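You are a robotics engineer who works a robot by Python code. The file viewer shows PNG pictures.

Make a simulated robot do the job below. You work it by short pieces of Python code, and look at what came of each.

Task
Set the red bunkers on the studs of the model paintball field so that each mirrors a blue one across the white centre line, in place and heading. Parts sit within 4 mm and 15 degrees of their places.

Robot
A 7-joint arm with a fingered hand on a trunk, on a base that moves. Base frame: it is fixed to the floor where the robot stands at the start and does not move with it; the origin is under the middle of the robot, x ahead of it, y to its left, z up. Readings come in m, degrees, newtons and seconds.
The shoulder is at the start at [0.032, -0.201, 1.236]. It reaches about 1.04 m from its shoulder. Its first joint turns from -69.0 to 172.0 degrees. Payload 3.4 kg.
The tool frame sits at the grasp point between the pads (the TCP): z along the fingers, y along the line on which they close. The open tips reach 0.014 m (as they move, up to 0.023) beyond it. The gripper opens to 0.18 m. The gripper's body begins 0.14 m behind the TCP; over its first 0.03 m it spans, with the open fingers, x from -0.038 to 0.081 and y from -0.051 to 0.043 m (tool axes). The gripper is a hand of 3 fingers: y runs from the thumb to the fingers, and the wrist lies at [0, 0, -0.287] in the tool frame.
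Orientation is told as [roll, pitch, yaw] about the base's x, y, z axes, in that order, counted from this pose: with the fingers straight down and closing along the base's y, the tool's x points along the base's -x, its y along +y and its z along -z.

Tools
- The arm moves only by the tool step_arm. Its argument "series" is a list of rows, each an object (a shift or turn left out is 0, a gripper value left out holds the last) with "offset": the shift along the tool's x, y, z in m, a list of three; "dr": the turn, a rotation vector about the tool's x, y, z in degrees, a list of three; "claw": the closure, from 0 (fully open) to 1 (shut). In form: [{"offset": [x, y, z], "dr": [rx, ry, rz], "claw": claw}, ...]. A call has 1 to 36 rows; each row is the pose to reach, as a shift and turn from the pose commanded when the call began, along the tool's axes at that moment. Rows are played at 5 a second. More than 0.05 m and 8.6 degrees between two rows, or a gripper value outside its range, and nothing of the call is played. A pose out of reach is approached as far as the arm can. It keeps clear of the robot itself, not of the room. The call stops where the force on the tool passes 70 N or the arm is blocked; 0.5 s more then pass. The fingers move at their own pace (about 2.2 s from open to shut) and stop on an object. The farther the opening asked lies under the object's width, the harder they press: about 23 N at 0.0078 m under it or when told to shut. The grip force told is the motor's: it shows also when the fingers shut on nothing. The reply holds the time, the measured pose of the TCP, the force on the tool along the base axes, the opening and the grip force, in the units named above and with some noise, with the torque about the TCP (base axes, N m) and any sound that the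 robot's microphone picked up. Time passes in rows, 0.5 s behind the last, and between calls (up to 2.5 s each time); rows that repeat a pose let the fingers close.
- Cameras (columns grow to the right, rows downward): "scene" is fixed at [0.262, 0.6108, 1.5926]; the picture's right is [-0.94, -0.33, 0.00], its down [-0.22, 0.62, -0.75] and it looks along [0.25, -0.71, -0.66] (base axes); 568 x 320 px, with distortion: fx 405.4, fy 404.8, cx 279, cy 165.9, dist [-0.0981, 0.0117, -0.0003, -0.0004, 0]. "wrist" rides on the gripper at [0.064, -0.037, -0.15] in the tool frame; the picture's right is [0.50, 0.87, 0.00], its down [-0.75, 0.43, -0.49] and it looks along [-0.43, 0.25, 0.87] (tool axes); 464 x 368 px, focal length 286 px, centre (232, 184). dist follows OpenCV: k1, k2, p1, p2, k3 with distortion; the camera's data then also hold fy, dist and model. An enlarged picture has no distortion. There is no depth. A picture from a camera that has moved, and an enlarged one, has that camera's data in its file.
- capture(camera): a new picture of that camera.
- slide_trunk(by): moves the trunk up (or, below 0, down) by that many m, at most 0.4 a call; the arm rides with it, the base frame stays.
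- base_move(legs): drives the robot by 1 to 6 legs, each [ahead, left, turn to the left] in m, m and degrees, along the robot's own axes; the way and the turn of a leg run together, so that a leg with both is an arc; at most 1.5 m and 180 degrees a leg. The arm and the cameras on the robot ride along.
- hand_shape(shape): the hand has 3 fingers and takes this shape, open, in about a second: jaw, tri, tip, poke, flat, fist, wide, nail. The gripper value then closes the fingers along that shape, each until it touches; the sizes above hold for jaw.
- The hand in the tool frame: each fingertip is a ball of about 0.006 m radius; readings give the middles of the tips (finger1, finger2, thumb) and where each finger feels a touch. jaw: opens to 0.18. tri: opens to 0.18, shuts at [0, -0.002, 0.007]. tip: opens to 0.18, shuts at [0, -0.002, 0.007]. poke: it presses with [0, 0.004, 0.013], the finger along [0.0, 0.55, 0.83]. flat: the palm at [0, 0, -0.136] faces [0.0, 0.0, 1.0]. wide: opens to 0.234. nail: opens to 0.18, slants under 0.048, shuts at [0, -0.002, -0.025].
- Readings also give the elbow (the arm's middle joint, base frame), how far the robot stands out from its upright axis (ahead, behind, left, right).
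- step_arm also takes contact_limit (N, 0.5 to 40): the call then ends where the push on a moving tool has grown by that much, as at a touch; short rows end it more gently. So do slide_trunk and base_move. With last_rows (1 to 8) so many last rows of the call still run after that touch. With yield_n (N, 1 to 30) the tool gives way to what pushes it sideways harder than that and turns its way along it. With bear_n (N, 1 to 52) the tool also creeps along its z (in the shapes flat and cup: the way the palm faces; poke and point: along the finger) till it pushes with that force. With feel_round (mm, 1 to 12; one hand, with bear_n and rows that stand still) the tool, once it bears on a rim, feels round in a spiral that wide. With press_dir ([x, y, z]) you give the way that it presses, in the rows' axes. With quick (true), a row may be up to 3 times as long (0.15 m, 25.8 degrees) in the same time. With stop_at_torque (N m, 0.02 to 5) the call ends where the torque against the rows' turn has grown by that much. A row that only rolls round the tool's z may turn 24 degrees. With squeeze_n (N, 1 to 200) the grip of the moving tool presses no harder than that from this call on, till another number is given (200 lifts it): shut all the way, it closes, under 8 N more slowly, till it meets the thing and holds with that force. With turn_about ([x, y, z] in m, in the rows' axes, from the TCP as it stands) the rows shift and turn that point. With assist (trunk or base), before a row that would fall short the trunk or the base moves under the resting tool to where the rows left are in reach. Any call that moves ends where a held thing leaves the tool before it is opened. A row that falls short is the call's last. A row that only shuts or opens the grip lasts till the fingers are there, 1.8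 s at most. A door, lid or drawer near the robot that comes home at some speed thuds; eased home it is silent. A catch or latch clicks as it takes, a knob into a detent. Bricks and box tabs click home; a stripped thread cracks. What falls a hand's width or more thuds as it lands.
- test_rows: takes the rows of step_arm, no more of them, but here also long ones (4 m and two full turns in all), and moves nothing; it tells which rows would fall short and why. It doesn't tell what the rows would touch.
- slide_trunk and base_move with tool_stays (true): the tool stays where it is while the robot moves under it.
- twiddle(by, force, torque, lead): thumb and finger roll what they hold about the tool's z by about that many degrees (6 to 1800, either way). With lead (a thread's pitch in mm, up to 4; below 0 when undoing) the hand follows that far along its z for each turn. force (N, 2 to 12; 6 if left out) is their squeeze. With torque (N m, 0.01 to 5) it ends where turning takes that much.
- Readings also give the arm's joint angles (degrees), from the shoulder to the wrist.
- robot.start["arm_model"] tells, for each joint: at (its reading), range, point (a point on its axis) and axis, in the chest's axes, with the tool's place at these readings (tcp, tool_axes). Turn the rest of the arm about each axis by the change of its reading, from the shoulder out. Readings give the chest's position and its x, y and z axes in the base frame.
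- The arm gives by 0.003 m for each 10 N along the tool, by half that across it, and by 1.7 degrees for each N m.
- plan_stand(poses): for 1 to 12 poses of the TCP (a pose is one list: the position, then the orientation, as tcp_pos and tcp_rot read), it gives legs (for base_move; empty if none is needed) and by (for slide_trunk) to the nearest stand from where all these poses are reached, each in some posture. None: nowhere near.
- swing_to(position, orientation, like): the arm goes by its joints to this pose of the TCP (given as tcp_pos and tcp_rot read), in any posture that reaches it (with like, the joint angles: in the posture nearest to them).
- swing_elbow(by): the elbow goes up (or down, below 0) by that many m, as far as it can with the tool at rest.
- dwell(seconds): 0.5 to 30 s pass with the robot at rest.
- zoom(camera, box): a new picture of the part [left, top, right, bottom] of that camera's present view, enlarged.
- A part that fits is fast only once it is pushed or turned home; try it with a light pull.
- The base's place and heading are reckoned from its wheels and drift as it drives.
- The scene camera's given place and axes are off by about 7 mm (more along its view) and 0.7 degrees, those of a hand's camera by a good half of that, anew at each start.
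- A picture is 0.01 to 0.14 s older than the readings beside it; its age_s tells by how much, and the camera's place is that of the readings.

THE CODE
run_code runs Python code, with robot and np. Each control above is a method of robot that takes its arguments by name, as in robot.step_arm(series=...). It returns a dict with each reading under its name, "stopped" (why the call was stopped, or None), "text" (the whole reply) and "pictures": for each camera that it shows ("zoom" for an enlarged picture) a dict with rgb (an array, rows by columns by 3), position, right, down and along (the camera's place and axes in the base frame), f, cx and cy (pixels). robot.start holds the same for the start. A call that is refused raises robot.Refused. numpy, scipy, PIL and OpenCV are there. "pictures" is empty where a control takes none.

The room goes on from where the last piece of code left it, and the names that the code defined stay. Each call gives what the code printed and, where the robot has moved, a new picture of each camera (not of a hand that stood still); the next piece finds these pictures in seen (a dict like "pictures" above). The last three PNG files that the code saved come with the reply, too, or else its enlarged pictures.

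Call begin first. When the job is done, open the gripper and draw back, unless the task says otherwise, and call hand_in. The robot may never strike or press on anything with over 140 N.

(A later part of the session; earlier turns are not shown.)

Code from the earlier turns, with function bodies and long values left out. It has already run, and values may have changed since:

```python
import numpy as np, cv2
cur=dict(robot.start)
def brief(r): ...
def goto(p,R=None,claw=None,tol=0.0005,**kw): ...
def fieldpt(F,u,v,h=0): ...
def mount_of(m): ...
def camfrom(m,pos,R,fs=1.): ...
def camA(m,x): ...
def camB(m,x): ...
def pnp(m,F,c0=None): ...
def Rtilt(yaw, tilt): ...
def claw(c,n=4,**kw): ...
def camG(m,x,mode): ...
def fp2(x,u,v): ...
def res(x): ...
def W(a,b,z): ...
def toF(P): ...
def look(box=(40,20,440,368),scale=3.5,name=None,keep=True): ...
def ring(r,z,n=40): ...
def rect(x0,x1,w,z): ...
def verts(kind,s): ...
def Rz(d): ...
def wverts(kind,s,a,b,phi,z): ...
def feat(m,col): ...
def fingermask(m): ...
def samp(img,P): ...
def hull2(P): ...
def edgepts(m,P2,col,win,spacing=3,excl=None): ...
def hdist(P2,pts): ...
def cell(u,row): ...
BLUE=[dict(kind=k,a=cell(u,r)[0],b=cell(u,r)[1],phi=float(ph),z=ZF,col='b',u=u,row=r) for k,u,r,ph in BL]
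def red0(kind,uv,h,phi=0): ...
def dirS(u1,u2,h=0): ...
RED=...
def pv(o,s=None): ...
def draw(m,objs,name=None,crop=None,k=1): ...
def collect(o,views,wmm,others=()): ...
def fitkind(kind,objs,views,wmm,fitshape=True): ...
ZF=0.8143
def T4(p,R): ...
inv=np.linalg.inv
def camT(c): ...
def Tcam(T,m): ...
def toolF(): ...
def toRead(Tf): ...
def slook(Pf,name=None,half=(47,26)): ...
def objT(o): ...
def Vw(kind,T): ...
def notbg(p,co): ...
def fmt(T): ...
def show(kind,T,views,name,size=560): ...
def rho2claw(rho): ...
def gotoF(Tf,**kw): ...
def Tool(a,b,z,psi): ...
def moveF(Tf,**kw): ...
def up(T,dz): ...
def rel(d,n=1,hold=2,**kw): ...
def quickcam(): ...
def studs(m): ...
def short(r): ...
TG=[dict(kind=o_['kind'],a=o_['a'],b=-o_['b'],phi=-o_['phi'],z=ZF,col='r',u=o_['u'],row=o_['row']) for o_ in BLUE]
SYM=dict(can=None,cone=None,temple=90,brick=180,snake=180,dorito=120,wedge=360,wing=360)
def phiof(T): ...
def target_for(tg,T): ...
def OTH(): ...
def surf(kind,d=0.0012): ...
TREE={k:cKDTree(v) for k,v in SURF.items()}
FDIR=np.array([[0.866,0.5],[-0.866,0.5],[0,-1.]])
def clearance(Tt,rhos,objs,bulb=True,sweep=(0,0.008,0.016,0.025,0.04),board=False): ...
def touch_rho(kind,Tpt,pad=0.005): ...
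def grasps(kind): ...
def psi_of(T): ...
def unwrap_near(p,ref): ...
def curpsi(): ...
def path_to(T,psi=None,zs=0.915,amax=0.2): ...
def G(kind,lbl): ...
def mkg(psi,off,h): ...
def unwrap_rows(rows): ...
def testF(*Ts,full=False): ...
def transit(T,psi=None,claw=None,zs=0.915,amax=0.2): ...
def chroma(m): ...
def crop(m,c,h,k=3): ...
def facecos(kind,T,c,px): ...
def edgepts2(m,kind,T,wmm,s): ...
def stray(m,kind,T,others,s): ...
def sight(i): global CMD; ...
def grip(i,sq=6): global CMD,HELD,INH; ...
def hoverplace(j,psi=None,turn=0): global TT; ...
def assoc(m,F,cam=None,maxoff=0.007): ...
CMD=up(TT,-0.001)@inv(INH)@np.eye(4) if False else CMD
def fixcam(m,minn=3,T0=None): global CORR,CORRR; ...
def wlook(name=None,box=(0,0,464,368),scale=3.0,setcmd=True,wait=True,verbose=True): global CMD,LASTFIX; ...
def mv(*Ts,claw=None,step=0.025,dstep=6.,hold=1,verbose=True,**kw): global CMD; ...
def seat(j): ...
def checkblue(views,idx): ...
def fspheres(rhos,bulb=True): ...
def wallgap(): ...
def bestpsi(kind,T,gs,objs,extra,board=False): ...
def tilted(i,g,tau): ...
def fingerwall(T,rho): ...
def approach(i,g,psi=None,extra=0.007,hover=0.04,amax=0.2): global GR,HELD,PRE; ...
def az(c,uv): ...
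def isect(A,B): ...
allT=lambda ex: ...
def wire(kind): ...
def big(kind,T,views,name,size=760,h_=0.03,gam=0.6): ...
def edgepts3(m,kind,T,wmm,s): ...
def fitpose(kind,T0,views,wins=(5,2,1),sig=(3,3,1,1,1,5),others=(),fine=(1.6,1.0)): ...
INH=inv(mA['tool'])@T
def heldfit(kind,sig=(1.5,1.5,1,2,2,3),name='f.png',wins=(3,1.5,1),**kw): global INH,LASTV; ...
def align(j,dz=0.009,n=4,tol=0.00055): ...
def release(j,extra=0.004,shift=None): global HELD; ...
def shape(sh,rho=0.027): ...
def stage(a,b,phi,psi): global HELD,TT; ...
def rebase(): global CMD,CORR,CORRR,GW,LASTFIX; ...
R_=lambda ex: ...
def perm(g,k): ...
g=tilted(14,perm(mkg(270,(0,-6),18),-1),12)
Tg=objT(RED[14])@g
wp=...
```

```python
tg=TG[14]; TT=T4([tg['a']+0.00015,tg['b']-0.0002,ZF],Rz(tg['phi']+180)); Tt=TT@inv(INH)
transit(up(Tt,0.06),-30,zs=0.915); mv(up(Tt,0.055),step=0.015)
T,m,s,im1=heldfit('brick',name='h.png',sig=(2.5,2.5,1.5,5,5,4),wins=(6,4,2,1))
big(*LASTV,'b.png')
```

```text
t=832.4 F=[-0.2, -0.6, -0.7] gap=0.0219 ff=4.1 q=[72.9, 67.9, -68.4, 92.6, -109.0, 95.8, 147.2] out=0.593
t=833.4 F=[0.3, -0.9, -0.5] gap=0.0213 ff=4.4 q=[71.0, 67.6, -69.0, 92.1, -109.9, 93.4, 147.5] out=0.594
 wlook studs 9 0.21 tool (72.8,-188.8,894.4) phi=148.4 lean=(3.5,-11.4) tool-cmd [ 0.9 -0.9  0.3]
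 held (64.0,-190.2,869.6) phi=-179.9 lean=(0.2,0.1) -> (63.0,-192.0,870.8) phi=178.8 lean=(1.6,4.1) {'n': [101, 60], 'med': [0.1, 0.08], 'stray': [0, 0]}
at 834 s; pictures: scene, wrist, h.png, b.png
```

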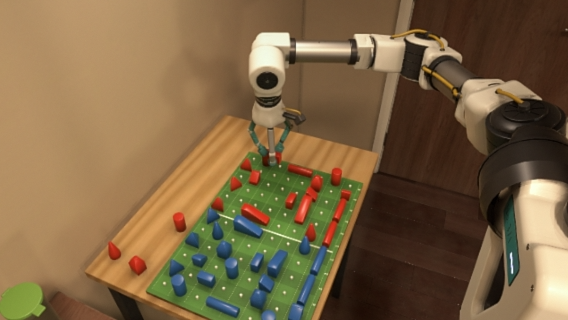

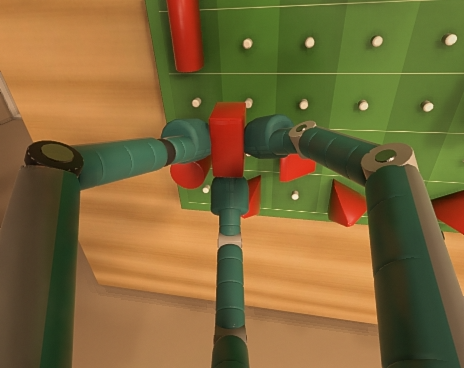

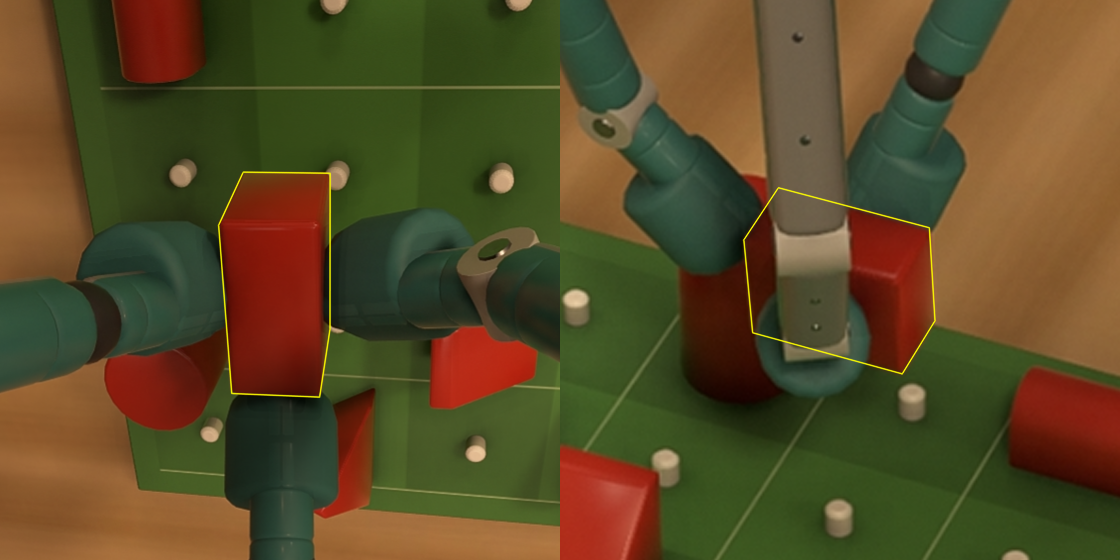

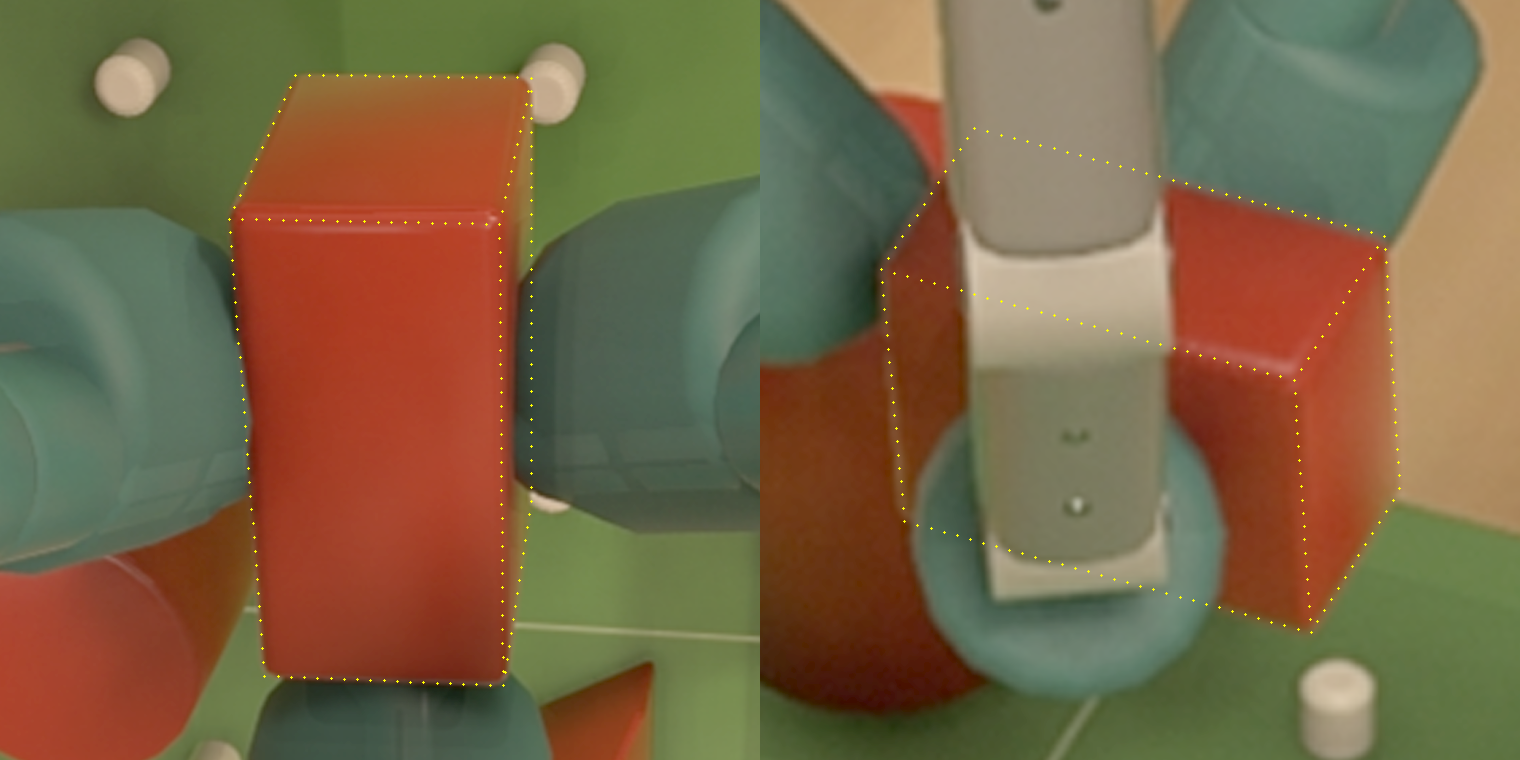

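```python
Tt=TT@inv(INH); print(clearance(Tt,[0.0205]*3,BLUE+OTH()), testF(up(Tt,0.04),Tt))
mv(up(TT,0.04)@inv(INH),step=0.008,dstep=2.)
r=mv(up(TT,0.011)@inv(INH),step=0.008,contact_limit=4)
assert not r['stopped']
im=align(14); big(*LASTV,'b.png')
```

```text
(np.float64(0.014812043473471079), ('r', 'snake', None, None)) every row is in reach
t=835.3 F=[0.1, -0.2, -0.2] gap=0.0208 ff=4.2 q=[68.1, 70.2, -68.3, 92.3, -106.9, 87.3, 145.4] out=0.59
t=836.9 F=[0.3, -0.9, -0.3] gap=0.0208 ff=3.4 q=[65.5, 69.5, -69.0, 91.2, -108.1, 84.0, 145.5] out=0.59
 wlook studs 7 0.43 tool (72.3,-187.6,847.8) phi=148.8 lean=(5.3,-7.2) tool-cmd [ 0.2 -0.   0.5]
 held (63.3,-189.2,823.8) phi=179.9 lean=(-0.1,-0.1) -> (63.3,-189.2,824.1) phi=179.5 lean=(-1.1,1.0) {'n': [137, 82], 'med': [0.09, 0.18], 'stray': [0, 0]}
  err [ 0.19 -0.01  9.78] -0.5
at 838 s; pictures: scene, wrist, b.png
```

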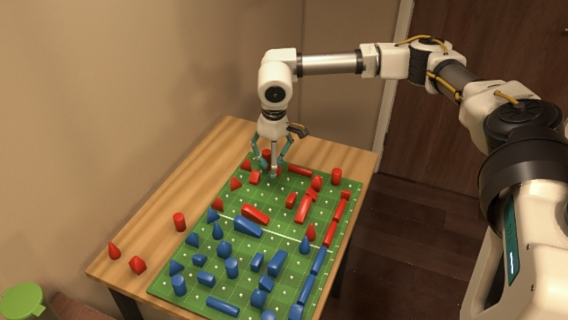

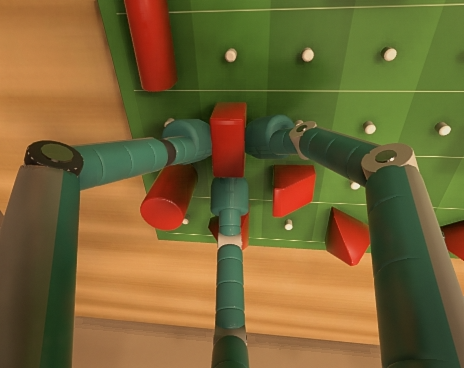

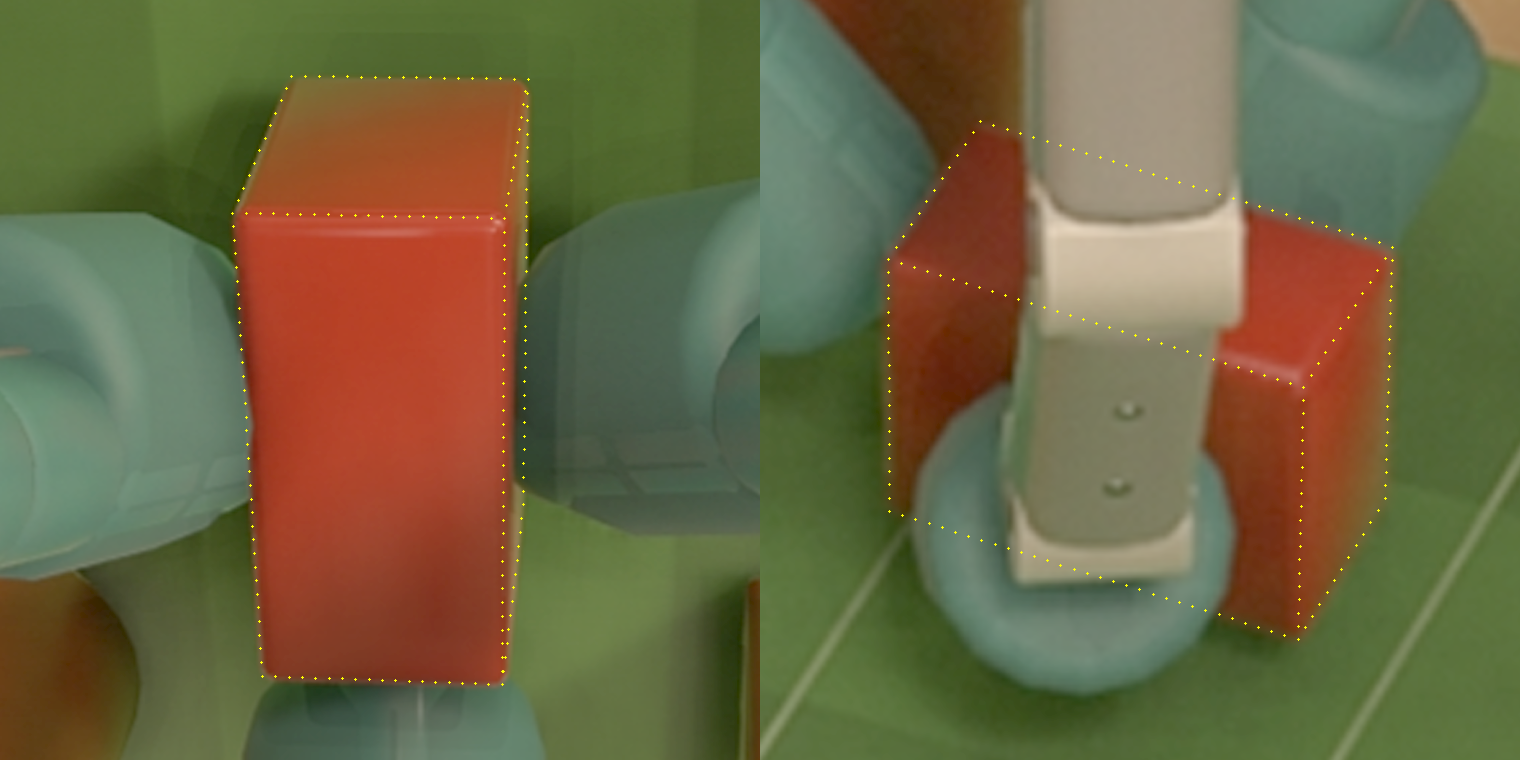

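```python
if seat(14): release(14,extra=0.005)
```

```text
t=841.6 F=[0.6, 1.2, 1.1] gap=0.021 ff=5.9 q=[64.4, 69.3, -69.3, 90.9, -108.5, 82.7, 145.6] out=0.59 STOP: stopped in row 13: the force on the tool changed by as much as 
 wlook studs 6 0.32 tool (71.5,-187.6,838.4) phi=148.8 lean=(5.4,-7.2) tool-cmd [-0.8 -0.   2.1]
 held (62.6,-189.2,814.6) phi=179.4 lean=(-1.2,1.0) -> (62.5,-188.8,814.7) phi=179.3 lean=(-0.5,-0.4) {'n': [128, 89], 'med': [0.1, 0.1], 'stray': [0, 0]}
  seat err [-0.6   0.35  0.4 ] t=842.1 F=[0.69, 0.46, 0.9] gap=0.0207 ff=4.4 q=[64.4, 69.3, -69.3, 90.9, -108.5, 82.7, 145.7] out=0.59
t=844.0 F=[0.1, 0.15, 0.2] gap=0.0319 ff=0.1 q=[64.4, 69.2, -69.3, 90.7, -108.6, 82.6, 145.6] out=0.594 [[0.0198, 0.011, 0.0066], [-0.0186, 0.0102, 0.0073], [-0.0004, -0.0217, 0.0076]] []
t=847.0 F=[0.6, -0.8, -0.6] gap=0.0319 ff=0.0 q=[69.5, 70.4, -65.8, 93.0, -106.2, 91.0, 144.9] out=0.594
 wlook studs 11 0.24 tool (72.2,-187.4,909.4) phi=148.7 lean=(5.4,-7.1) tool-cmd [ 0.7  0.1 -1. ]
PLACED 14 brick (62.5,-189.1,814.1) phi=178.9 lean=(0.5,-0.8) err [-0.7   0.15 -0.16] want phi 180 {'n': [177, 185], 'med': [0.06, 0.1], 'stray': [0, 0]}
at 847 s; pictures: scene, wrist, p.png, r.png
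```

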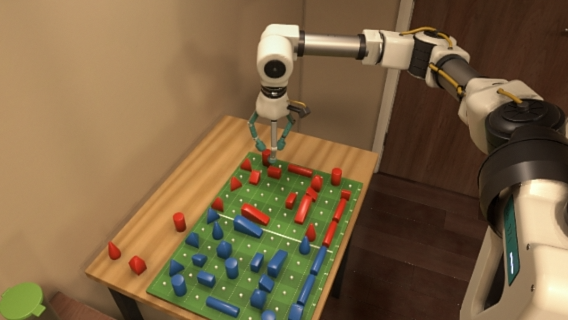

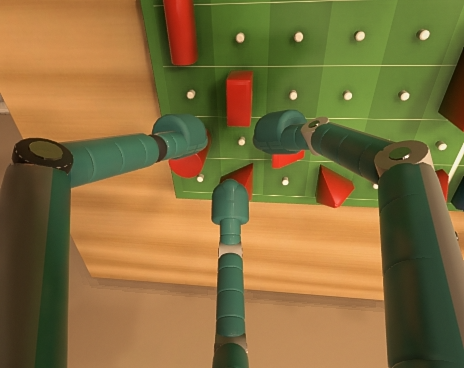

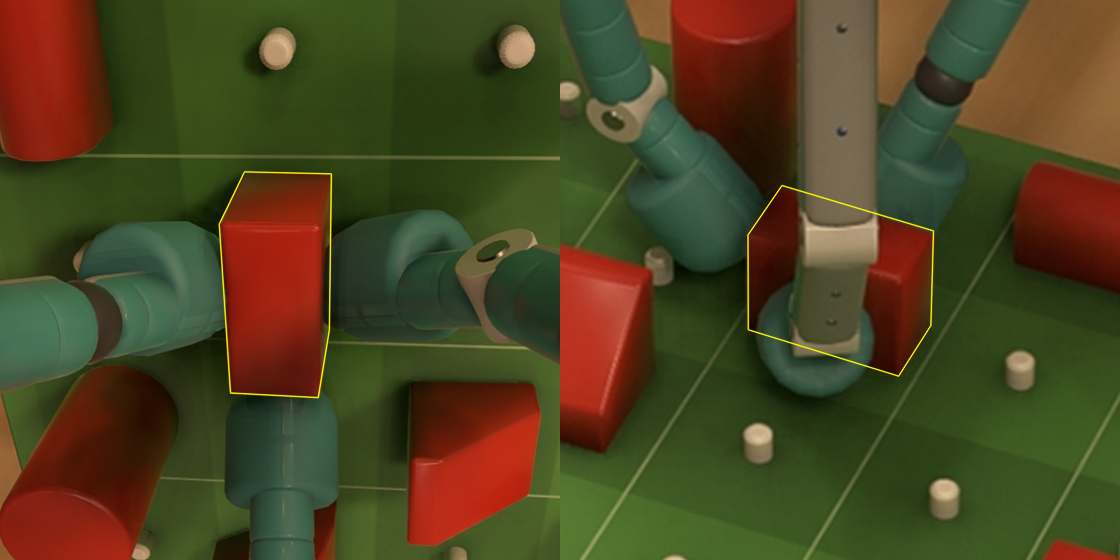

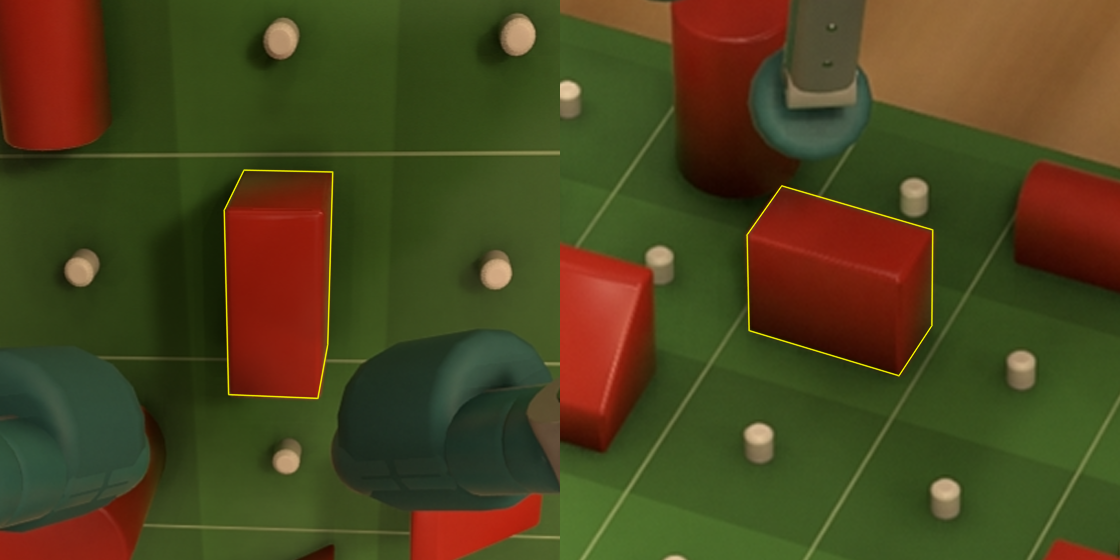

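```python
o=RED[19]; print(TG[7],SYM['temple']); V=TREE['temple'].data; print(V.min(0),V.max(0))
oth=[q for q in RED+BLUE if q is not o]
for p in (0,90,180,270):
  for k in (0,1,-1):
      g=perm(mkg(p,(0,1.0),24),k); Tg=objT(o)@g; rh=touch_rho('temple',g); P=rh.max()+0.006
      c=clearance(Tg,[P]*3,oth,board=True)
      s=f"p{p} k{k} psi {psi_of(Tg)[0]:.0f} rho {np.round(rh*1000,1)} clr {c[0]*1000:.1f} own {clearance(Tg,[P]*3,[o])[0]*1000:.1f} wall {fingerwall(Tg,P)}"
      if k==0:
       for turn in (0,90,180,270):
        TT_=T4([TG[7]['a'],TG[7]['b'],ZF],Rz(TG[7]['phi']+turn)); Tt=TT_@g
        c2=clearance(Tt,[rh.max()+0.004]*3,BLUE+R_([19]))
        s+=f" | t{turn} psi {psi_of(Tt)[0]:.0f} {c2[0]*1000:.1f} {c2[1][1] if c2[1] else None}"
      print(s)
```

```text
{'kind': 'temple', 'a': 0.063, 'b': -0.10500000000000001, 'phi': -0.0, 'z': 0.8143, 'col': 'r', 'u': 5, 'row': 3} 90
[-0.0131 -0.0131  0.    ] [0.0131 0.0131 0.0453]
p0 k0 psi -103 rho [20.8 20.8 19. ] clr 13.7 own 4.0 wall 0.0855 | t0 psi 0 21.0 wedge | t90 psi 90 22.3 wedge | t180 psi 180 9.1 wedge | t270 psi -90 7.8 wedge
p0 k1 psi 17 rho [19.  20.8 20.8] clr 13.7 own 4.0 wall 0.0855
p0 k-1 psi 137 rho [20.8 19.  20.8] clr 13.7 own 4.0 wall 0.024
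p90 k0 psi -13 rho [20.8 20.8 19. ] clr 20.0 own 4.0 wall 0.0712 | t0 psi 90 22.3 wedge | t90 psi 180 9.1 wedge | t180 psi -90 7.8 wedge | t270 psi -0 21.0 wedge
p90 k1 psi 107 rho [19.  20.8 20.8] clr 20.0 own 4.0 wall 0.0446
p90 k-1 psi -133 rho [20.8 19.  20.8] clr 20.0 own 4.0 wall 0.0712
p180 k0 psi 77 rho [20.8 20.8 19. ] clr 20.3 own 4.0 wall 0.0714 | t0 psi 180 9.1 wedge | t90 psi -90 7.8 wedge | t180 psi -0 21.0 wedge | t270 psi 90 22.3 wedge
p180 k1 psi -163 rho [19.  20.8 20.8] clr 20.3 own 4.0 wall 0.049
p180 k-1 psi -43 rho [20.8 19.  20.8] clr 20.3 own 4.0 wall 0.0714
p270 k0 psi 167 rho [20.8 20.8 19. ] clr 13.2 own 4.0 wall 0.0264 | t0 psi -90 7.8 wedge | t90 psi -0 21.0 wedge | t180 psi 90 22.3 wedge | t270 psi 180 9.1 wedge
p270 k1 psi -73 rho [19.  20.8 20.8] clr 13.2 own 4.0 wall 0.0855
p270 k-1 psi 47 rho [20.8 19.  20.8] clr 13.2 own 4.0 wall 0.0855
at 847 s; pictures: none, as the robot has not moved
```

```python
g=mkg(180,(0,1.0),24); Tg=objT(RED[19])@g
print(testF(*path_to(up(Tg,0.04),77),Tg))
im=approach(19,g,psi=77,extra=0.007); print(wallgap())
```

```text
every row is in reach
pick 19 temple psi 77 rho [20.8 20.8 19. ] clear (np.float64(0.019737339983843968), 'board') model wall gap 0.071 ball heights [24. 24. 24.]
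t=851.9 F=[-0.3, -0.3, 0.1] gap=0.0439 ff=0.1 q=[83.9, 11.6, -74.4, 42.7, -105.6, 93.3, 45.7] out=0.786
t=853.9 F=[0.0, 0.3, -0.7] gap=0.0439 ff=0.0 q=[80.9, 11.1, -75.3, 41.4, -106.5, 89.7, 45.0] out=0.784
 wlook studs 0 None tool (229.9,217.2,873.3) phi=-103.2 lean=(-0.0,0.1) tool-cmd [-0.7  1.   0.4]
 seen (wrist only) (231.6,216.0,801.9) phi=-103.1 lean=(0.0,-0.0) -> (232.4,215.3,801.9) phi=-103.4 lean=(0.0,-0.0) {'n': [10], 'med': [0.11], 'stray': [0]}
0.0639
at 854 s; pictures: scene, wrist, a.png
```

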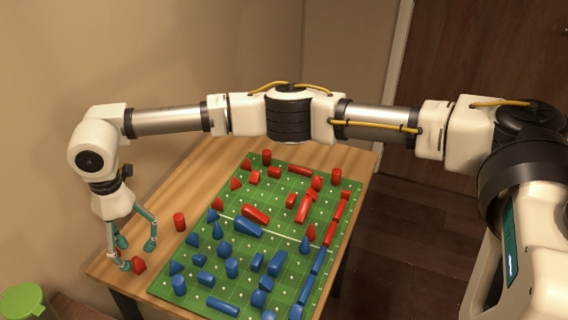

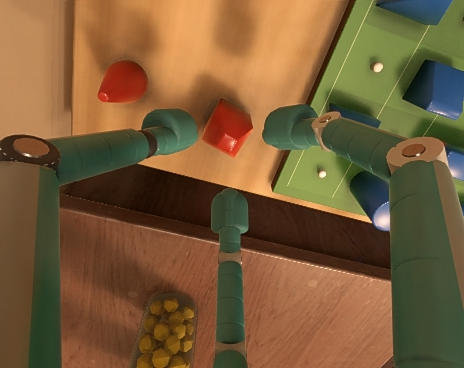

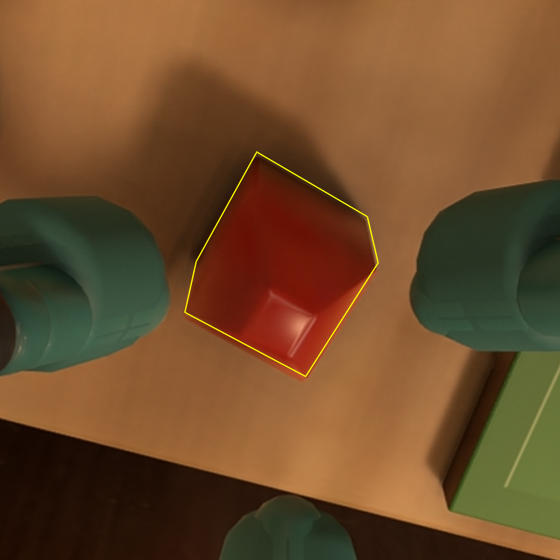

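```python
C0=CMD.copy(); m=wlook(setcmd=False); o=RED[19]
T,info=fitpose('temple',objT(o),[m],sig=(3,3,0.6,0.3,0.3,3),wins=(3,2,1),others=R_([19]) and [q for q in RED if q is not o],fine=(1.6,1.0))
print(fmt(objT(o)),fmt(T),info); big('temple',T,[m],'b.png')
```

```text
 wlook studs 0 None tool (229.1,217.9,873.2) phi=-103.2 lean=(-0.0,0.1) tool-cmd [0.1 0.  0.1]
(231.6,216.0,801.9) phi=-103.1 lean=(0.0,-0.0) (231.7,216.7,802.6) phi=-103.8 lean=(-0.1,0.3) {'n': [164], 'med': [0.13], 'stray': [0]}
at 855 s; pictures: scene, wrist, b.png
```

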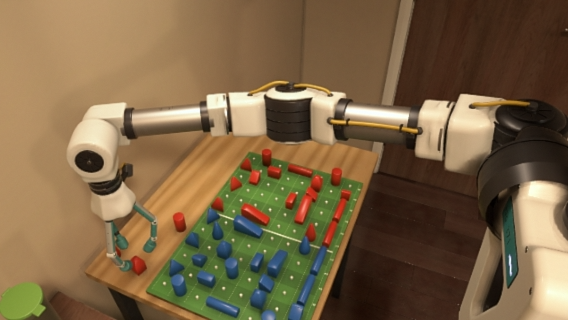

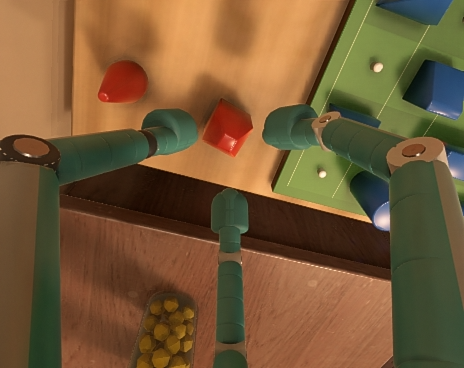

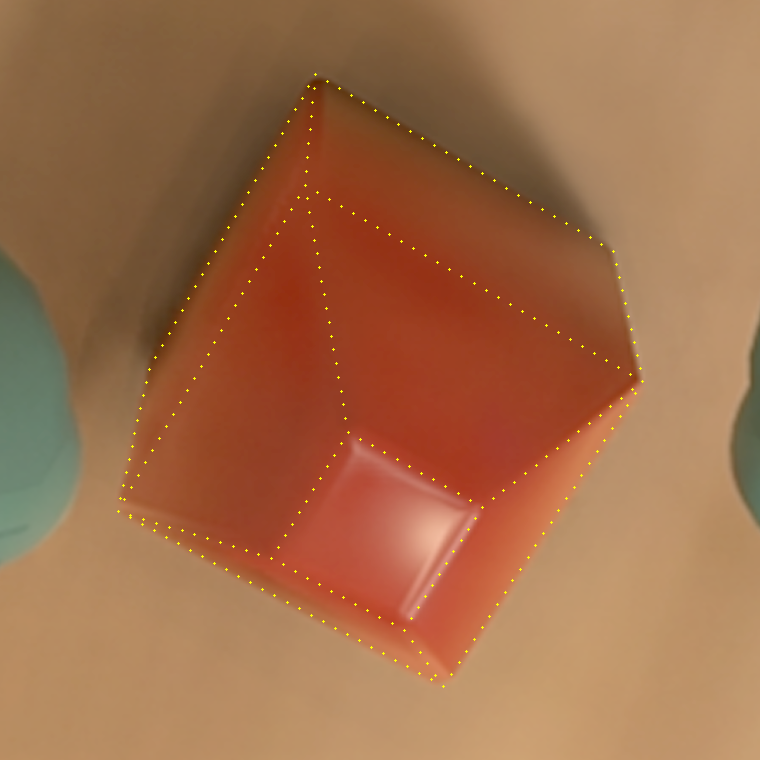

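```python
RED[19].update(a=T[0,3],b=T[1,3],phi=phiof(T))
im=grip(19); print(wallgap())
```

```text
t=857.7 F=[-1.1, 0.2, 0.0] gap=0.0439 ff=0.1 q=[78.4, 9.8, -76.3, 38.3, -107.6, 86.2, 44.1] out=0.785
t=860.2 F=[-0.02, -0.16, 0.18] gap=0.0276 ff=6.2 q=[78.4, 9.9, -76.3, 38.4, -107.6, 86.2, 44.1] out=0.785 [[0.017, 0.0088, 0.0072], [-0.0194, 0.0101, 0.0073], [-0.0008, -0.0166, 0.0062]] ['touch: [[0.0129, 0.0092, 0.0073], [-0.0134, 0.01, 0.007], [-0.0005, -0.0121, 0.0057]]']
 wlook studs 0 None tool (231.0,216.4,832.9) phi=-103.8 lean=(0.1,-0.2) tool-cmd [ 0.2 -0.5 -0. ]
 gripped (231.7,216.7,801.9) phi=-103.8 lean=(0.0,-0.0) -> (231.1,217.1,801.9) phi=-104.6 lean=(-0.2,0.3) {'n': [24], 'med': [0.09], 'stray': [0]}
t=862.2 F=[0.9, 0.1, 0.4] gap=0.0272 ff=5.5 q=[81.1, 11.0, -75.8, 40.9, -106.6, 89.4, 45.3] out=0.784
[[0.017, 0.0088, 0.0072], [-0.0194, 0.0101, 0.0073], [-0.0008, -0.0166, 0.0062]]
0.0629
at 862 s; pictures: scene, wrist, g.png
```

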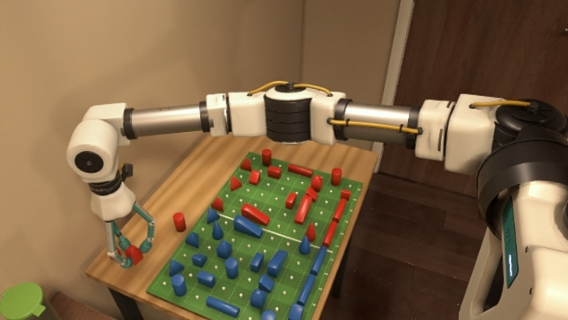

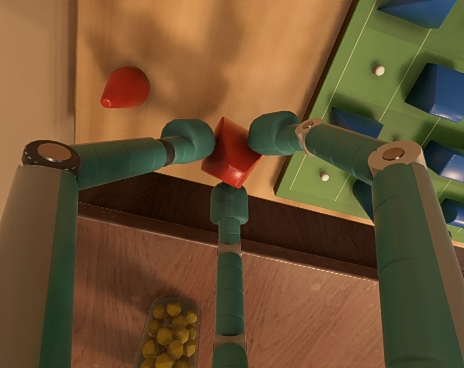

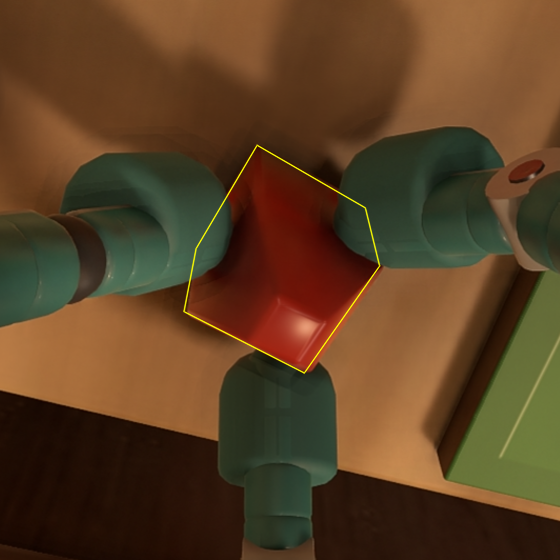

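```python
hoverplace(7,psi=90,turn=270); big(*LASTV,'b.png')
```

```text
place 7 temple 5 3 psi 91 clear (np.float64(0.02173704794889097), ('r', 'wedge', 6, 4)) (np.float64(0.025551241651592334), ('r', 'wedge', 6, 4))
t=866.0 F=[-0.9, -0.1, 0.4] gap=0.0278 ff=6.3 q=[74.8, 64.8, -71.6, 91.1, -97.2, 93.2, 27.0] out=0.599
t=866.7 F=[0.0, -0.9, -0.4] gap=0.0278 ff=5.9 q=[73.4, 64.9, -71.9, 91.1, -97.8, 91.2, 27.0] out=0.597
 wlook studs 18 0.17 tool (63.3,-108.7,900.5) phi=-89.2 lean=(-0.2,0.5) tool-cmd [ 0.  -2.8  0.3]
 held (63.2,-107.7,869.6) phi=-90.0 lean=(0.0,-0.4) -> (63.1,-108.2,869.5) phi=-88.8 lean=(-1.1,0.2) {'n': [110, 32], 'med': [0.17, 0.17], 'stray': [0, 0]}
t=869.5 F=[-0.3, 0.0, -0.5] gap=0.0277 ff=6.2 q=[69.8, 63.5, -73.1, 89.3, -99.4, 87.3, 27.7] out=0.602
 wlook studs 17 0.27 tool (62.9,-106.3,854.7) phi=-90.2 lean=(-1.3,0.3) tool-cmd [-1.  -0.5  0.4]
 held (62.1,-106.0,823.7) phi=-89.9 lean=(0.0,0.5) -> (62.2,-105.9,823.6) phi=-91.2 lean=(-0.4,0.7) {'n': [110, 75], 'med': [0.15, 0.17], 'stray': [0, 0]}
  err [-0.9  -0.7   9.33] -1.2
 wlook studs 16 0.31 tool (64.4,-105.5,854.1) phi=-89.2 lean=(-1.7,1.3) tool-cmd [ 0.5  0.6 -0.2]
 held (63.4,-104.5,823.1) phi=-90.1 lean=(0.1,-0.3) -> (63.5,-104.4,823.0) phi=-90.3 lean=(-0.1,-0.4) {'n': [111, 79], 'med': [0.13, 0.13], 'stray': [0, 0]}
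  err [0.35 0.75 8.71] -0.3
 wlook studs 17 0.29 tool (64.2,-106.3,854.5) phi=-88.7 lean=(-1.6,0.8) tool-cmd [ 0.  -0.4  0.1]
 held (63.4,-105.5,823.4) phi=-89.8 lean=(-0.3,0.1) -> (63.3,-105.5,823.4) phi=-89.7 lean=(-0.2,0.0) {'n': [112, 76], 'med': [0.14, 0.17], 'stray': [0, 0]}
  err [ 0.19 -0.3   9.1 ] 0.3
at 873 s; pictures: scene, wrist, h.png, b.png
```

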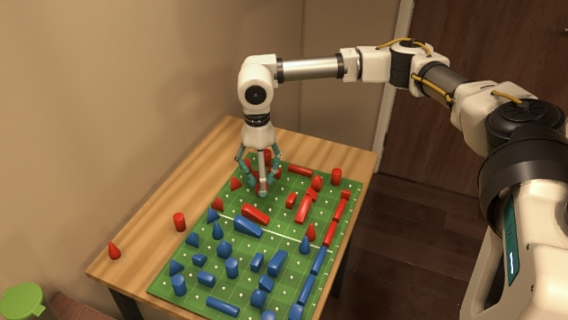

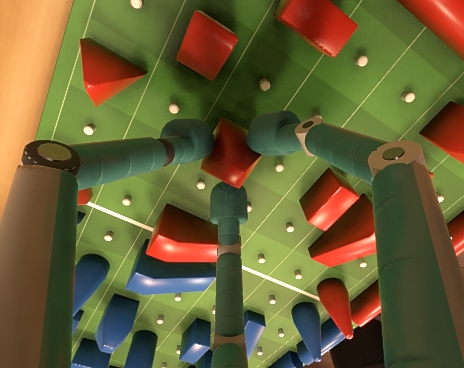

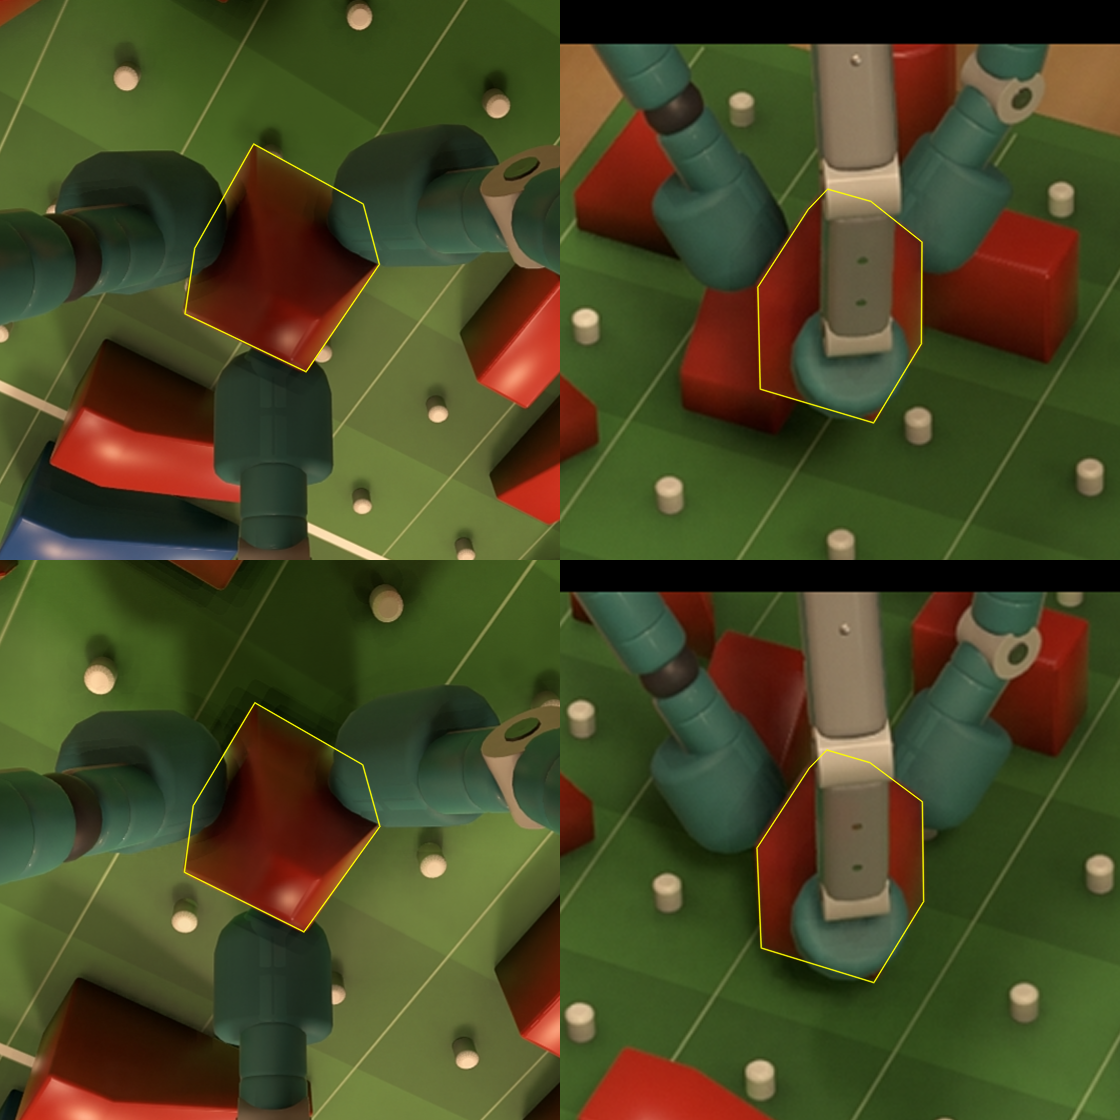

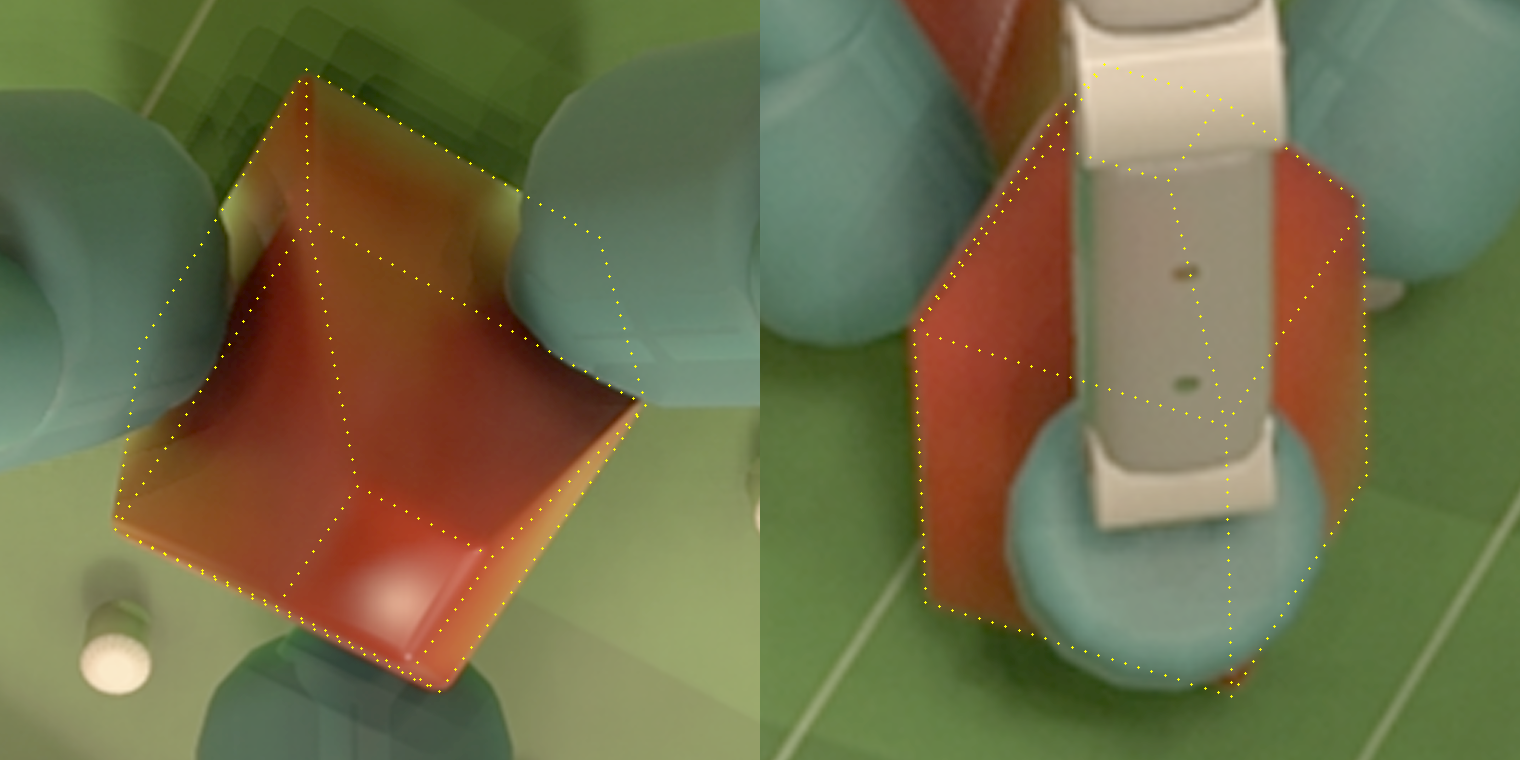

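```python
if seat(7): release(7,extra=0.005)
```

```text
t=875.9 F=[-1.5, 0.7, 1.9] gap=0.0278 ff=6.0 q=[68.8, 62.7, -73.4, 87.5, -99.3, 86.5, 25.1] out=0.606
 wlook studs 16 0.36 tool (64.4,-106.0,844.0) phi=-88.7 lean=(-1.6,0.8) tool-cmd [0.2 0.3 0.6]
 held (63.5,-105.2,812.9) phi=-89.7 lean=(-0.2,0.0) -> (63.8,-105.7,814.0) phi=-88.8 lean=(-0.2,0.6) {'n': [111, 82], 'med': [0.17, 0.2], 'stray': [0, 0]}
  seat err [ 0.66 -0.48 -0.29] t=876.5 F=[-0.71, 0.78, 2.09] gap=0.0283 ff=6.0 q=[68.8, 62.7, -73.4, 87.5, -99.3, 86.5, 25.1] out=0.606
t=878.2 F=[0.04, 0.15, 0.7] gap=0.043 ff=0.1 q=[68.8, 62.7, -73.4, 87.5, -99.3, 86.4, 25.1] out=0.606 [[0.0231, 0.0132, 0.0069], [-0.0234, 0.0131, 0.0074], [-0.0002, -0.027, 0.0072]] []
t=881.7 F=[0.5, -0.3, -0.1] gap=0.043 ff=0.1 q=[74.1, 63.7, -70.5, 89.6, -96.9, 94.4, 26.0] out=0.606
 wlook studs 21 0.2 tool (64.4,-106.2,915.5) phi=-88.7 lean=(-1.6,0.9) tool-cmd [ 0.  -0.2 -0.5]
PLACED 7 temple (63.5,-105.7,814.2) phi=-89.0 lean=(-0.3,0.8) err [ 0.33 -0.51 -0.1 ] want phi -90 {'n': [171, 177], 'med': [0.17, 0.16], 'stray': [0, 0]}
at 882 s; pictures: scene, wrist, p.png, r.png
```

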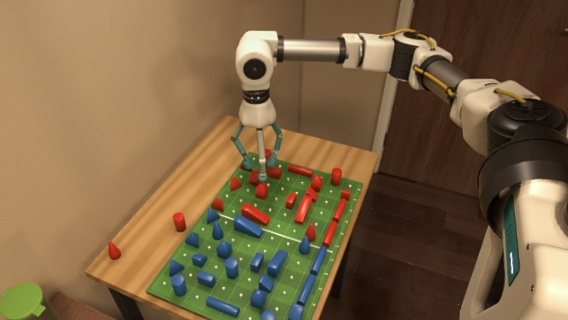

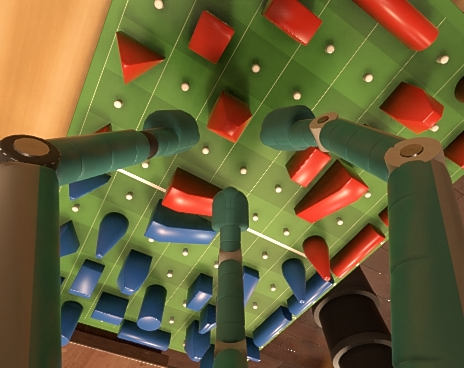

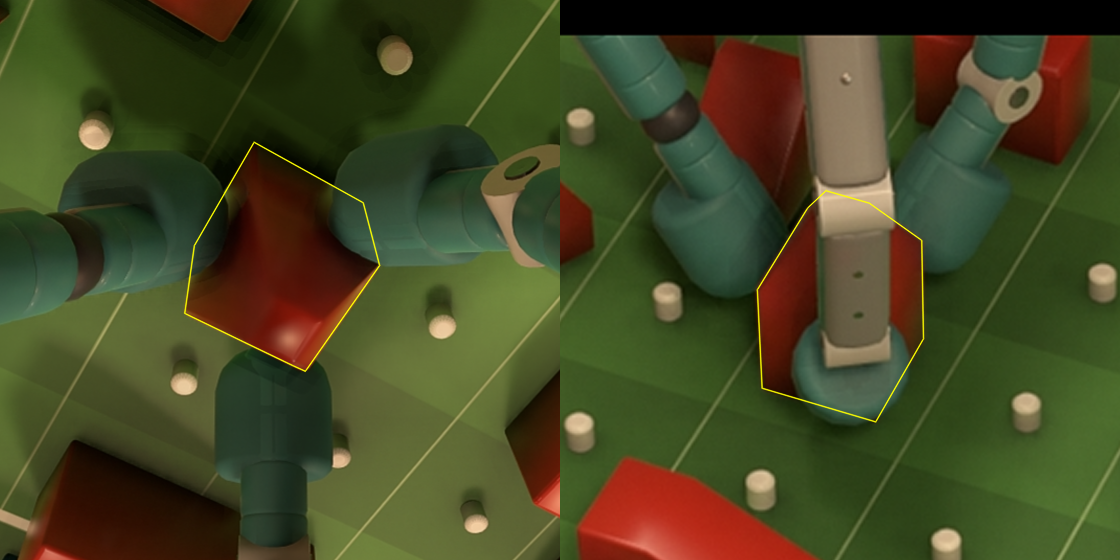

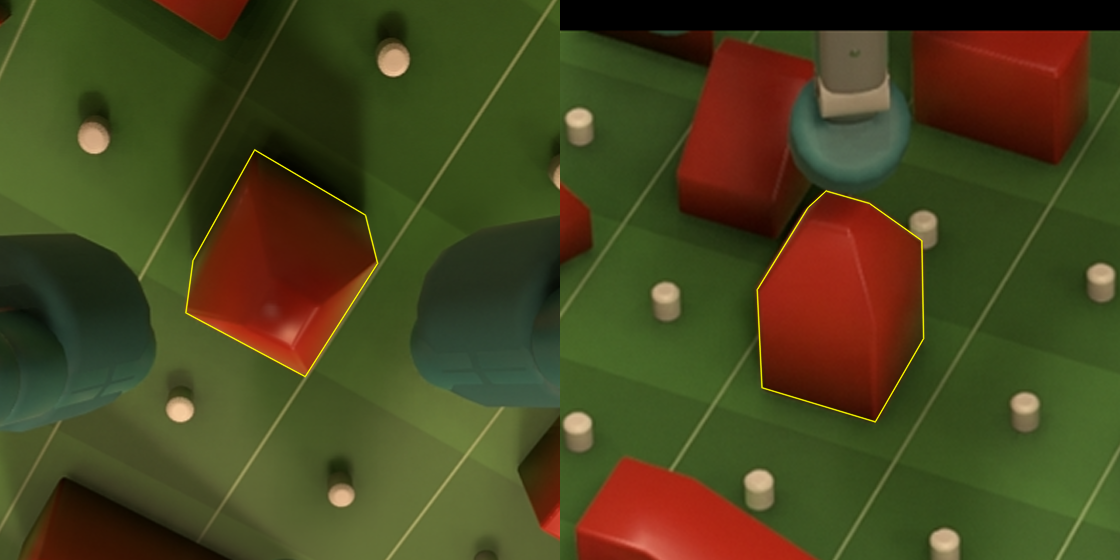

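```python
o=RED[18]; V=TREE['cone'].data
print([(z,round(np.hypot(V[abs(V[:,2]-z/1000)<0.0006,0],V[abs(V[:,2]-z/1000)<0.0006,1]).max()*1000,1)) for z in range(2,50,3) if (abs(V[:,2]-z/1000)<0.0006).any()])
oth=[q for q in RED+BLUE if q is not o]
for ps in (0,15,30,45,60):
  for tau,h in ((10,15),(12,15),(14,15)):
      g=tilted(18,mkg(ps,(0,0),h),tau); Tg=objT(o)@g; rh=touch_rho('cone',g); P=rh.max()+0.007
      bh=np.round((np.c_[FDIR*rh[:,None],[0.007]*3,[1]*3]@g.T)[:,2]*1000,1)
      t=testF(*path_to(up(Tg,0.1),ps),up(Tg,0.04),Tg)
      s=f"psi{ps} tau{tau} rho {np.round(rh*1000,1)} bh {bh} wall {fingerwall(Tg,P)} {t[:40]}"
      res=[]
      for pp in range(-30,271,10):
        TT_=T4([TG[4]['a'],TG[4]['b'],ZF],Rz(pp-ps)); Tt=TT_@g
        c2=clearance(Tt,[rh.max()+0.004]*3,BLUE+R_([18])); res.append((round(c2[0]*1000,1),pp))
      print(s,[(float(a),b) for a,b in sorted(res,reverse=True)[:6]])
```

```text
[(2, np.float64(13.5)), (5, np.float64(13.5)), (8, np.float64(13.5)), (11, np.float64(13.5)), (14, np.float64(12.9)), (17, np.float64(12.0)), (20, np.float64(11.4)), (23, np.float64(10.5)), (26, np.float64(9.6)), (29, np.float64(9.0)), (32, np.float64(8.1)), (35, np.float64(7.5)), (38, np.float64(6.6)), (41, np.float64(5.7)), (44, np.float64(5.0)), (47, np.float64(4.1))]
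psi0 tau10 rho [18.6 17.2 17.6] bh [12.2 17.6 15. ] wall 0.0151 every row is in reach [(11.9, 30), (11.7, 20), (9.5, 40), (8.3, 270), (7.9, 10), (7.7, 140)]
psi0 tau12 rho [18.8 17.2 17.6] bh [11.6 18.1 15. ] wall 0.0183 every row is in reach [(12.1, 20), (11.8, 30), (9.5, 40), (7.9, 10), (7.6, 270), (7.3, 140)]
psi0 tau14 rho [18.8 17.2 17.6] bh [11.1 18.6 15. ] wall 0.0215 every row is in reach [(12.6, 20), (11.8, 30), (9.5, 40), (7.9, 10), (7.1, 270), (7.1, 140)]
psi15 tau10 rho [18.6 17.2 17.4] bh [11.9 17.1 15.8] wall 0.0245 every row is in reach [(12.4, 30), (11.3, 20), (10.2, 40), (8.8, 140), (7.8, 130), (7.7, 270)]
psi15 tau12 rho [18.8 17.2 17.4] bh [11.2 17.5 15.9] wall 0.0271 every row is in reach [(12.4, 30), (11.6, 20), (10.2, 40), (8.7, 140), (7.8, 130), (7.2, 10)]
psi15 tau14 rho [18.8 17.2 17.4] bh [10.6 17.9 16.1] wall 0.0279 every row is in reach [(12.6, 30), (12.0, 20), (10.4, 40), (8.7, 140), (8.0, 130), (7.2, 10)]
psi30 tau10 rho [18.8 17.4 17.4] bh [11.7 16.5 16.5] wall 0.0341 every row is in reach [(12.8, 30), (10.7, 40), (10.7, 20), (9.8, 140), (8.9, 130), (7.2, 150)]
psi30 tau12 rho [18.8 17.2 17.2] bh [11.1 16.8 16.8] wall 0.0347 every row is in reach [(13.1, 30), (11.0, 40), (11.0, 20), (10.1, 140), (9.2, 130), (6.6, 150)]
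psi30 tau14 rho [19.  17.2 17.2] bh [10.4 17.1 17.1] wall 0.0348 every row is in reach [(13.3, 30), (11.1, 40), (11.1, 20), (9.5, 140), (9.4, 130), (6.4, 10)]
psi45 tau10 rho [18.6 17.4 17.2] bh [11.9 15.8 17.1] wall 0.0245 every row is in reach [(12.4, 30), (11.3, 40), (11.0, 140), (10.2, 20), (9.8, 130), (7.8, 150)]
psi45 tau12 rho [18.8 17.4 17.2] bh [11.2 15.9 17.5] wall 0.0271 every row is in reach [(12.4, 30), (11.6, 40), (10.7, 140), (10.2, 20), (10.0, 130), (7.0, 150)]
psi45 tau14 rho [19.  17.4 17.2] bh [10.6 16.1 17.9] wall 0.0277 every row is in reach [(12.4, 30), (11.8, 40), (10.2, 20), (10.1, 130), (10.0, 140), (6.3, 150)]
psi60 tau10 rho [18.6 17.8 17.2] bh [12.2 15.  17.6] wall 0.0151 every row is in reach [(11.8, 30), (11.7, 40), (11.4, 140), (9.8, 130), (9.4, 20), (8.4, 150)]
psi60 tau12 rho [18.8 17.8 17.2] bh [11.6 15.  18.1] wall 0.0183 every row is in reach [(12.0, 40), (11.7, 30), (11.5, 140), (9.8, 130), (9.4, 20), (7.7, 150)]
psi60 tau14 rho [18.8 17.8 17. ] bh [11.1 15.  18.6] wall 0.0215 every row is in reach [(12.6, 40), (11.7, 30), (11.0, 140), (9.9, 130), (9.5, 20), (7.2, 150)]
at 882 s; pictures: scene, wrist
```

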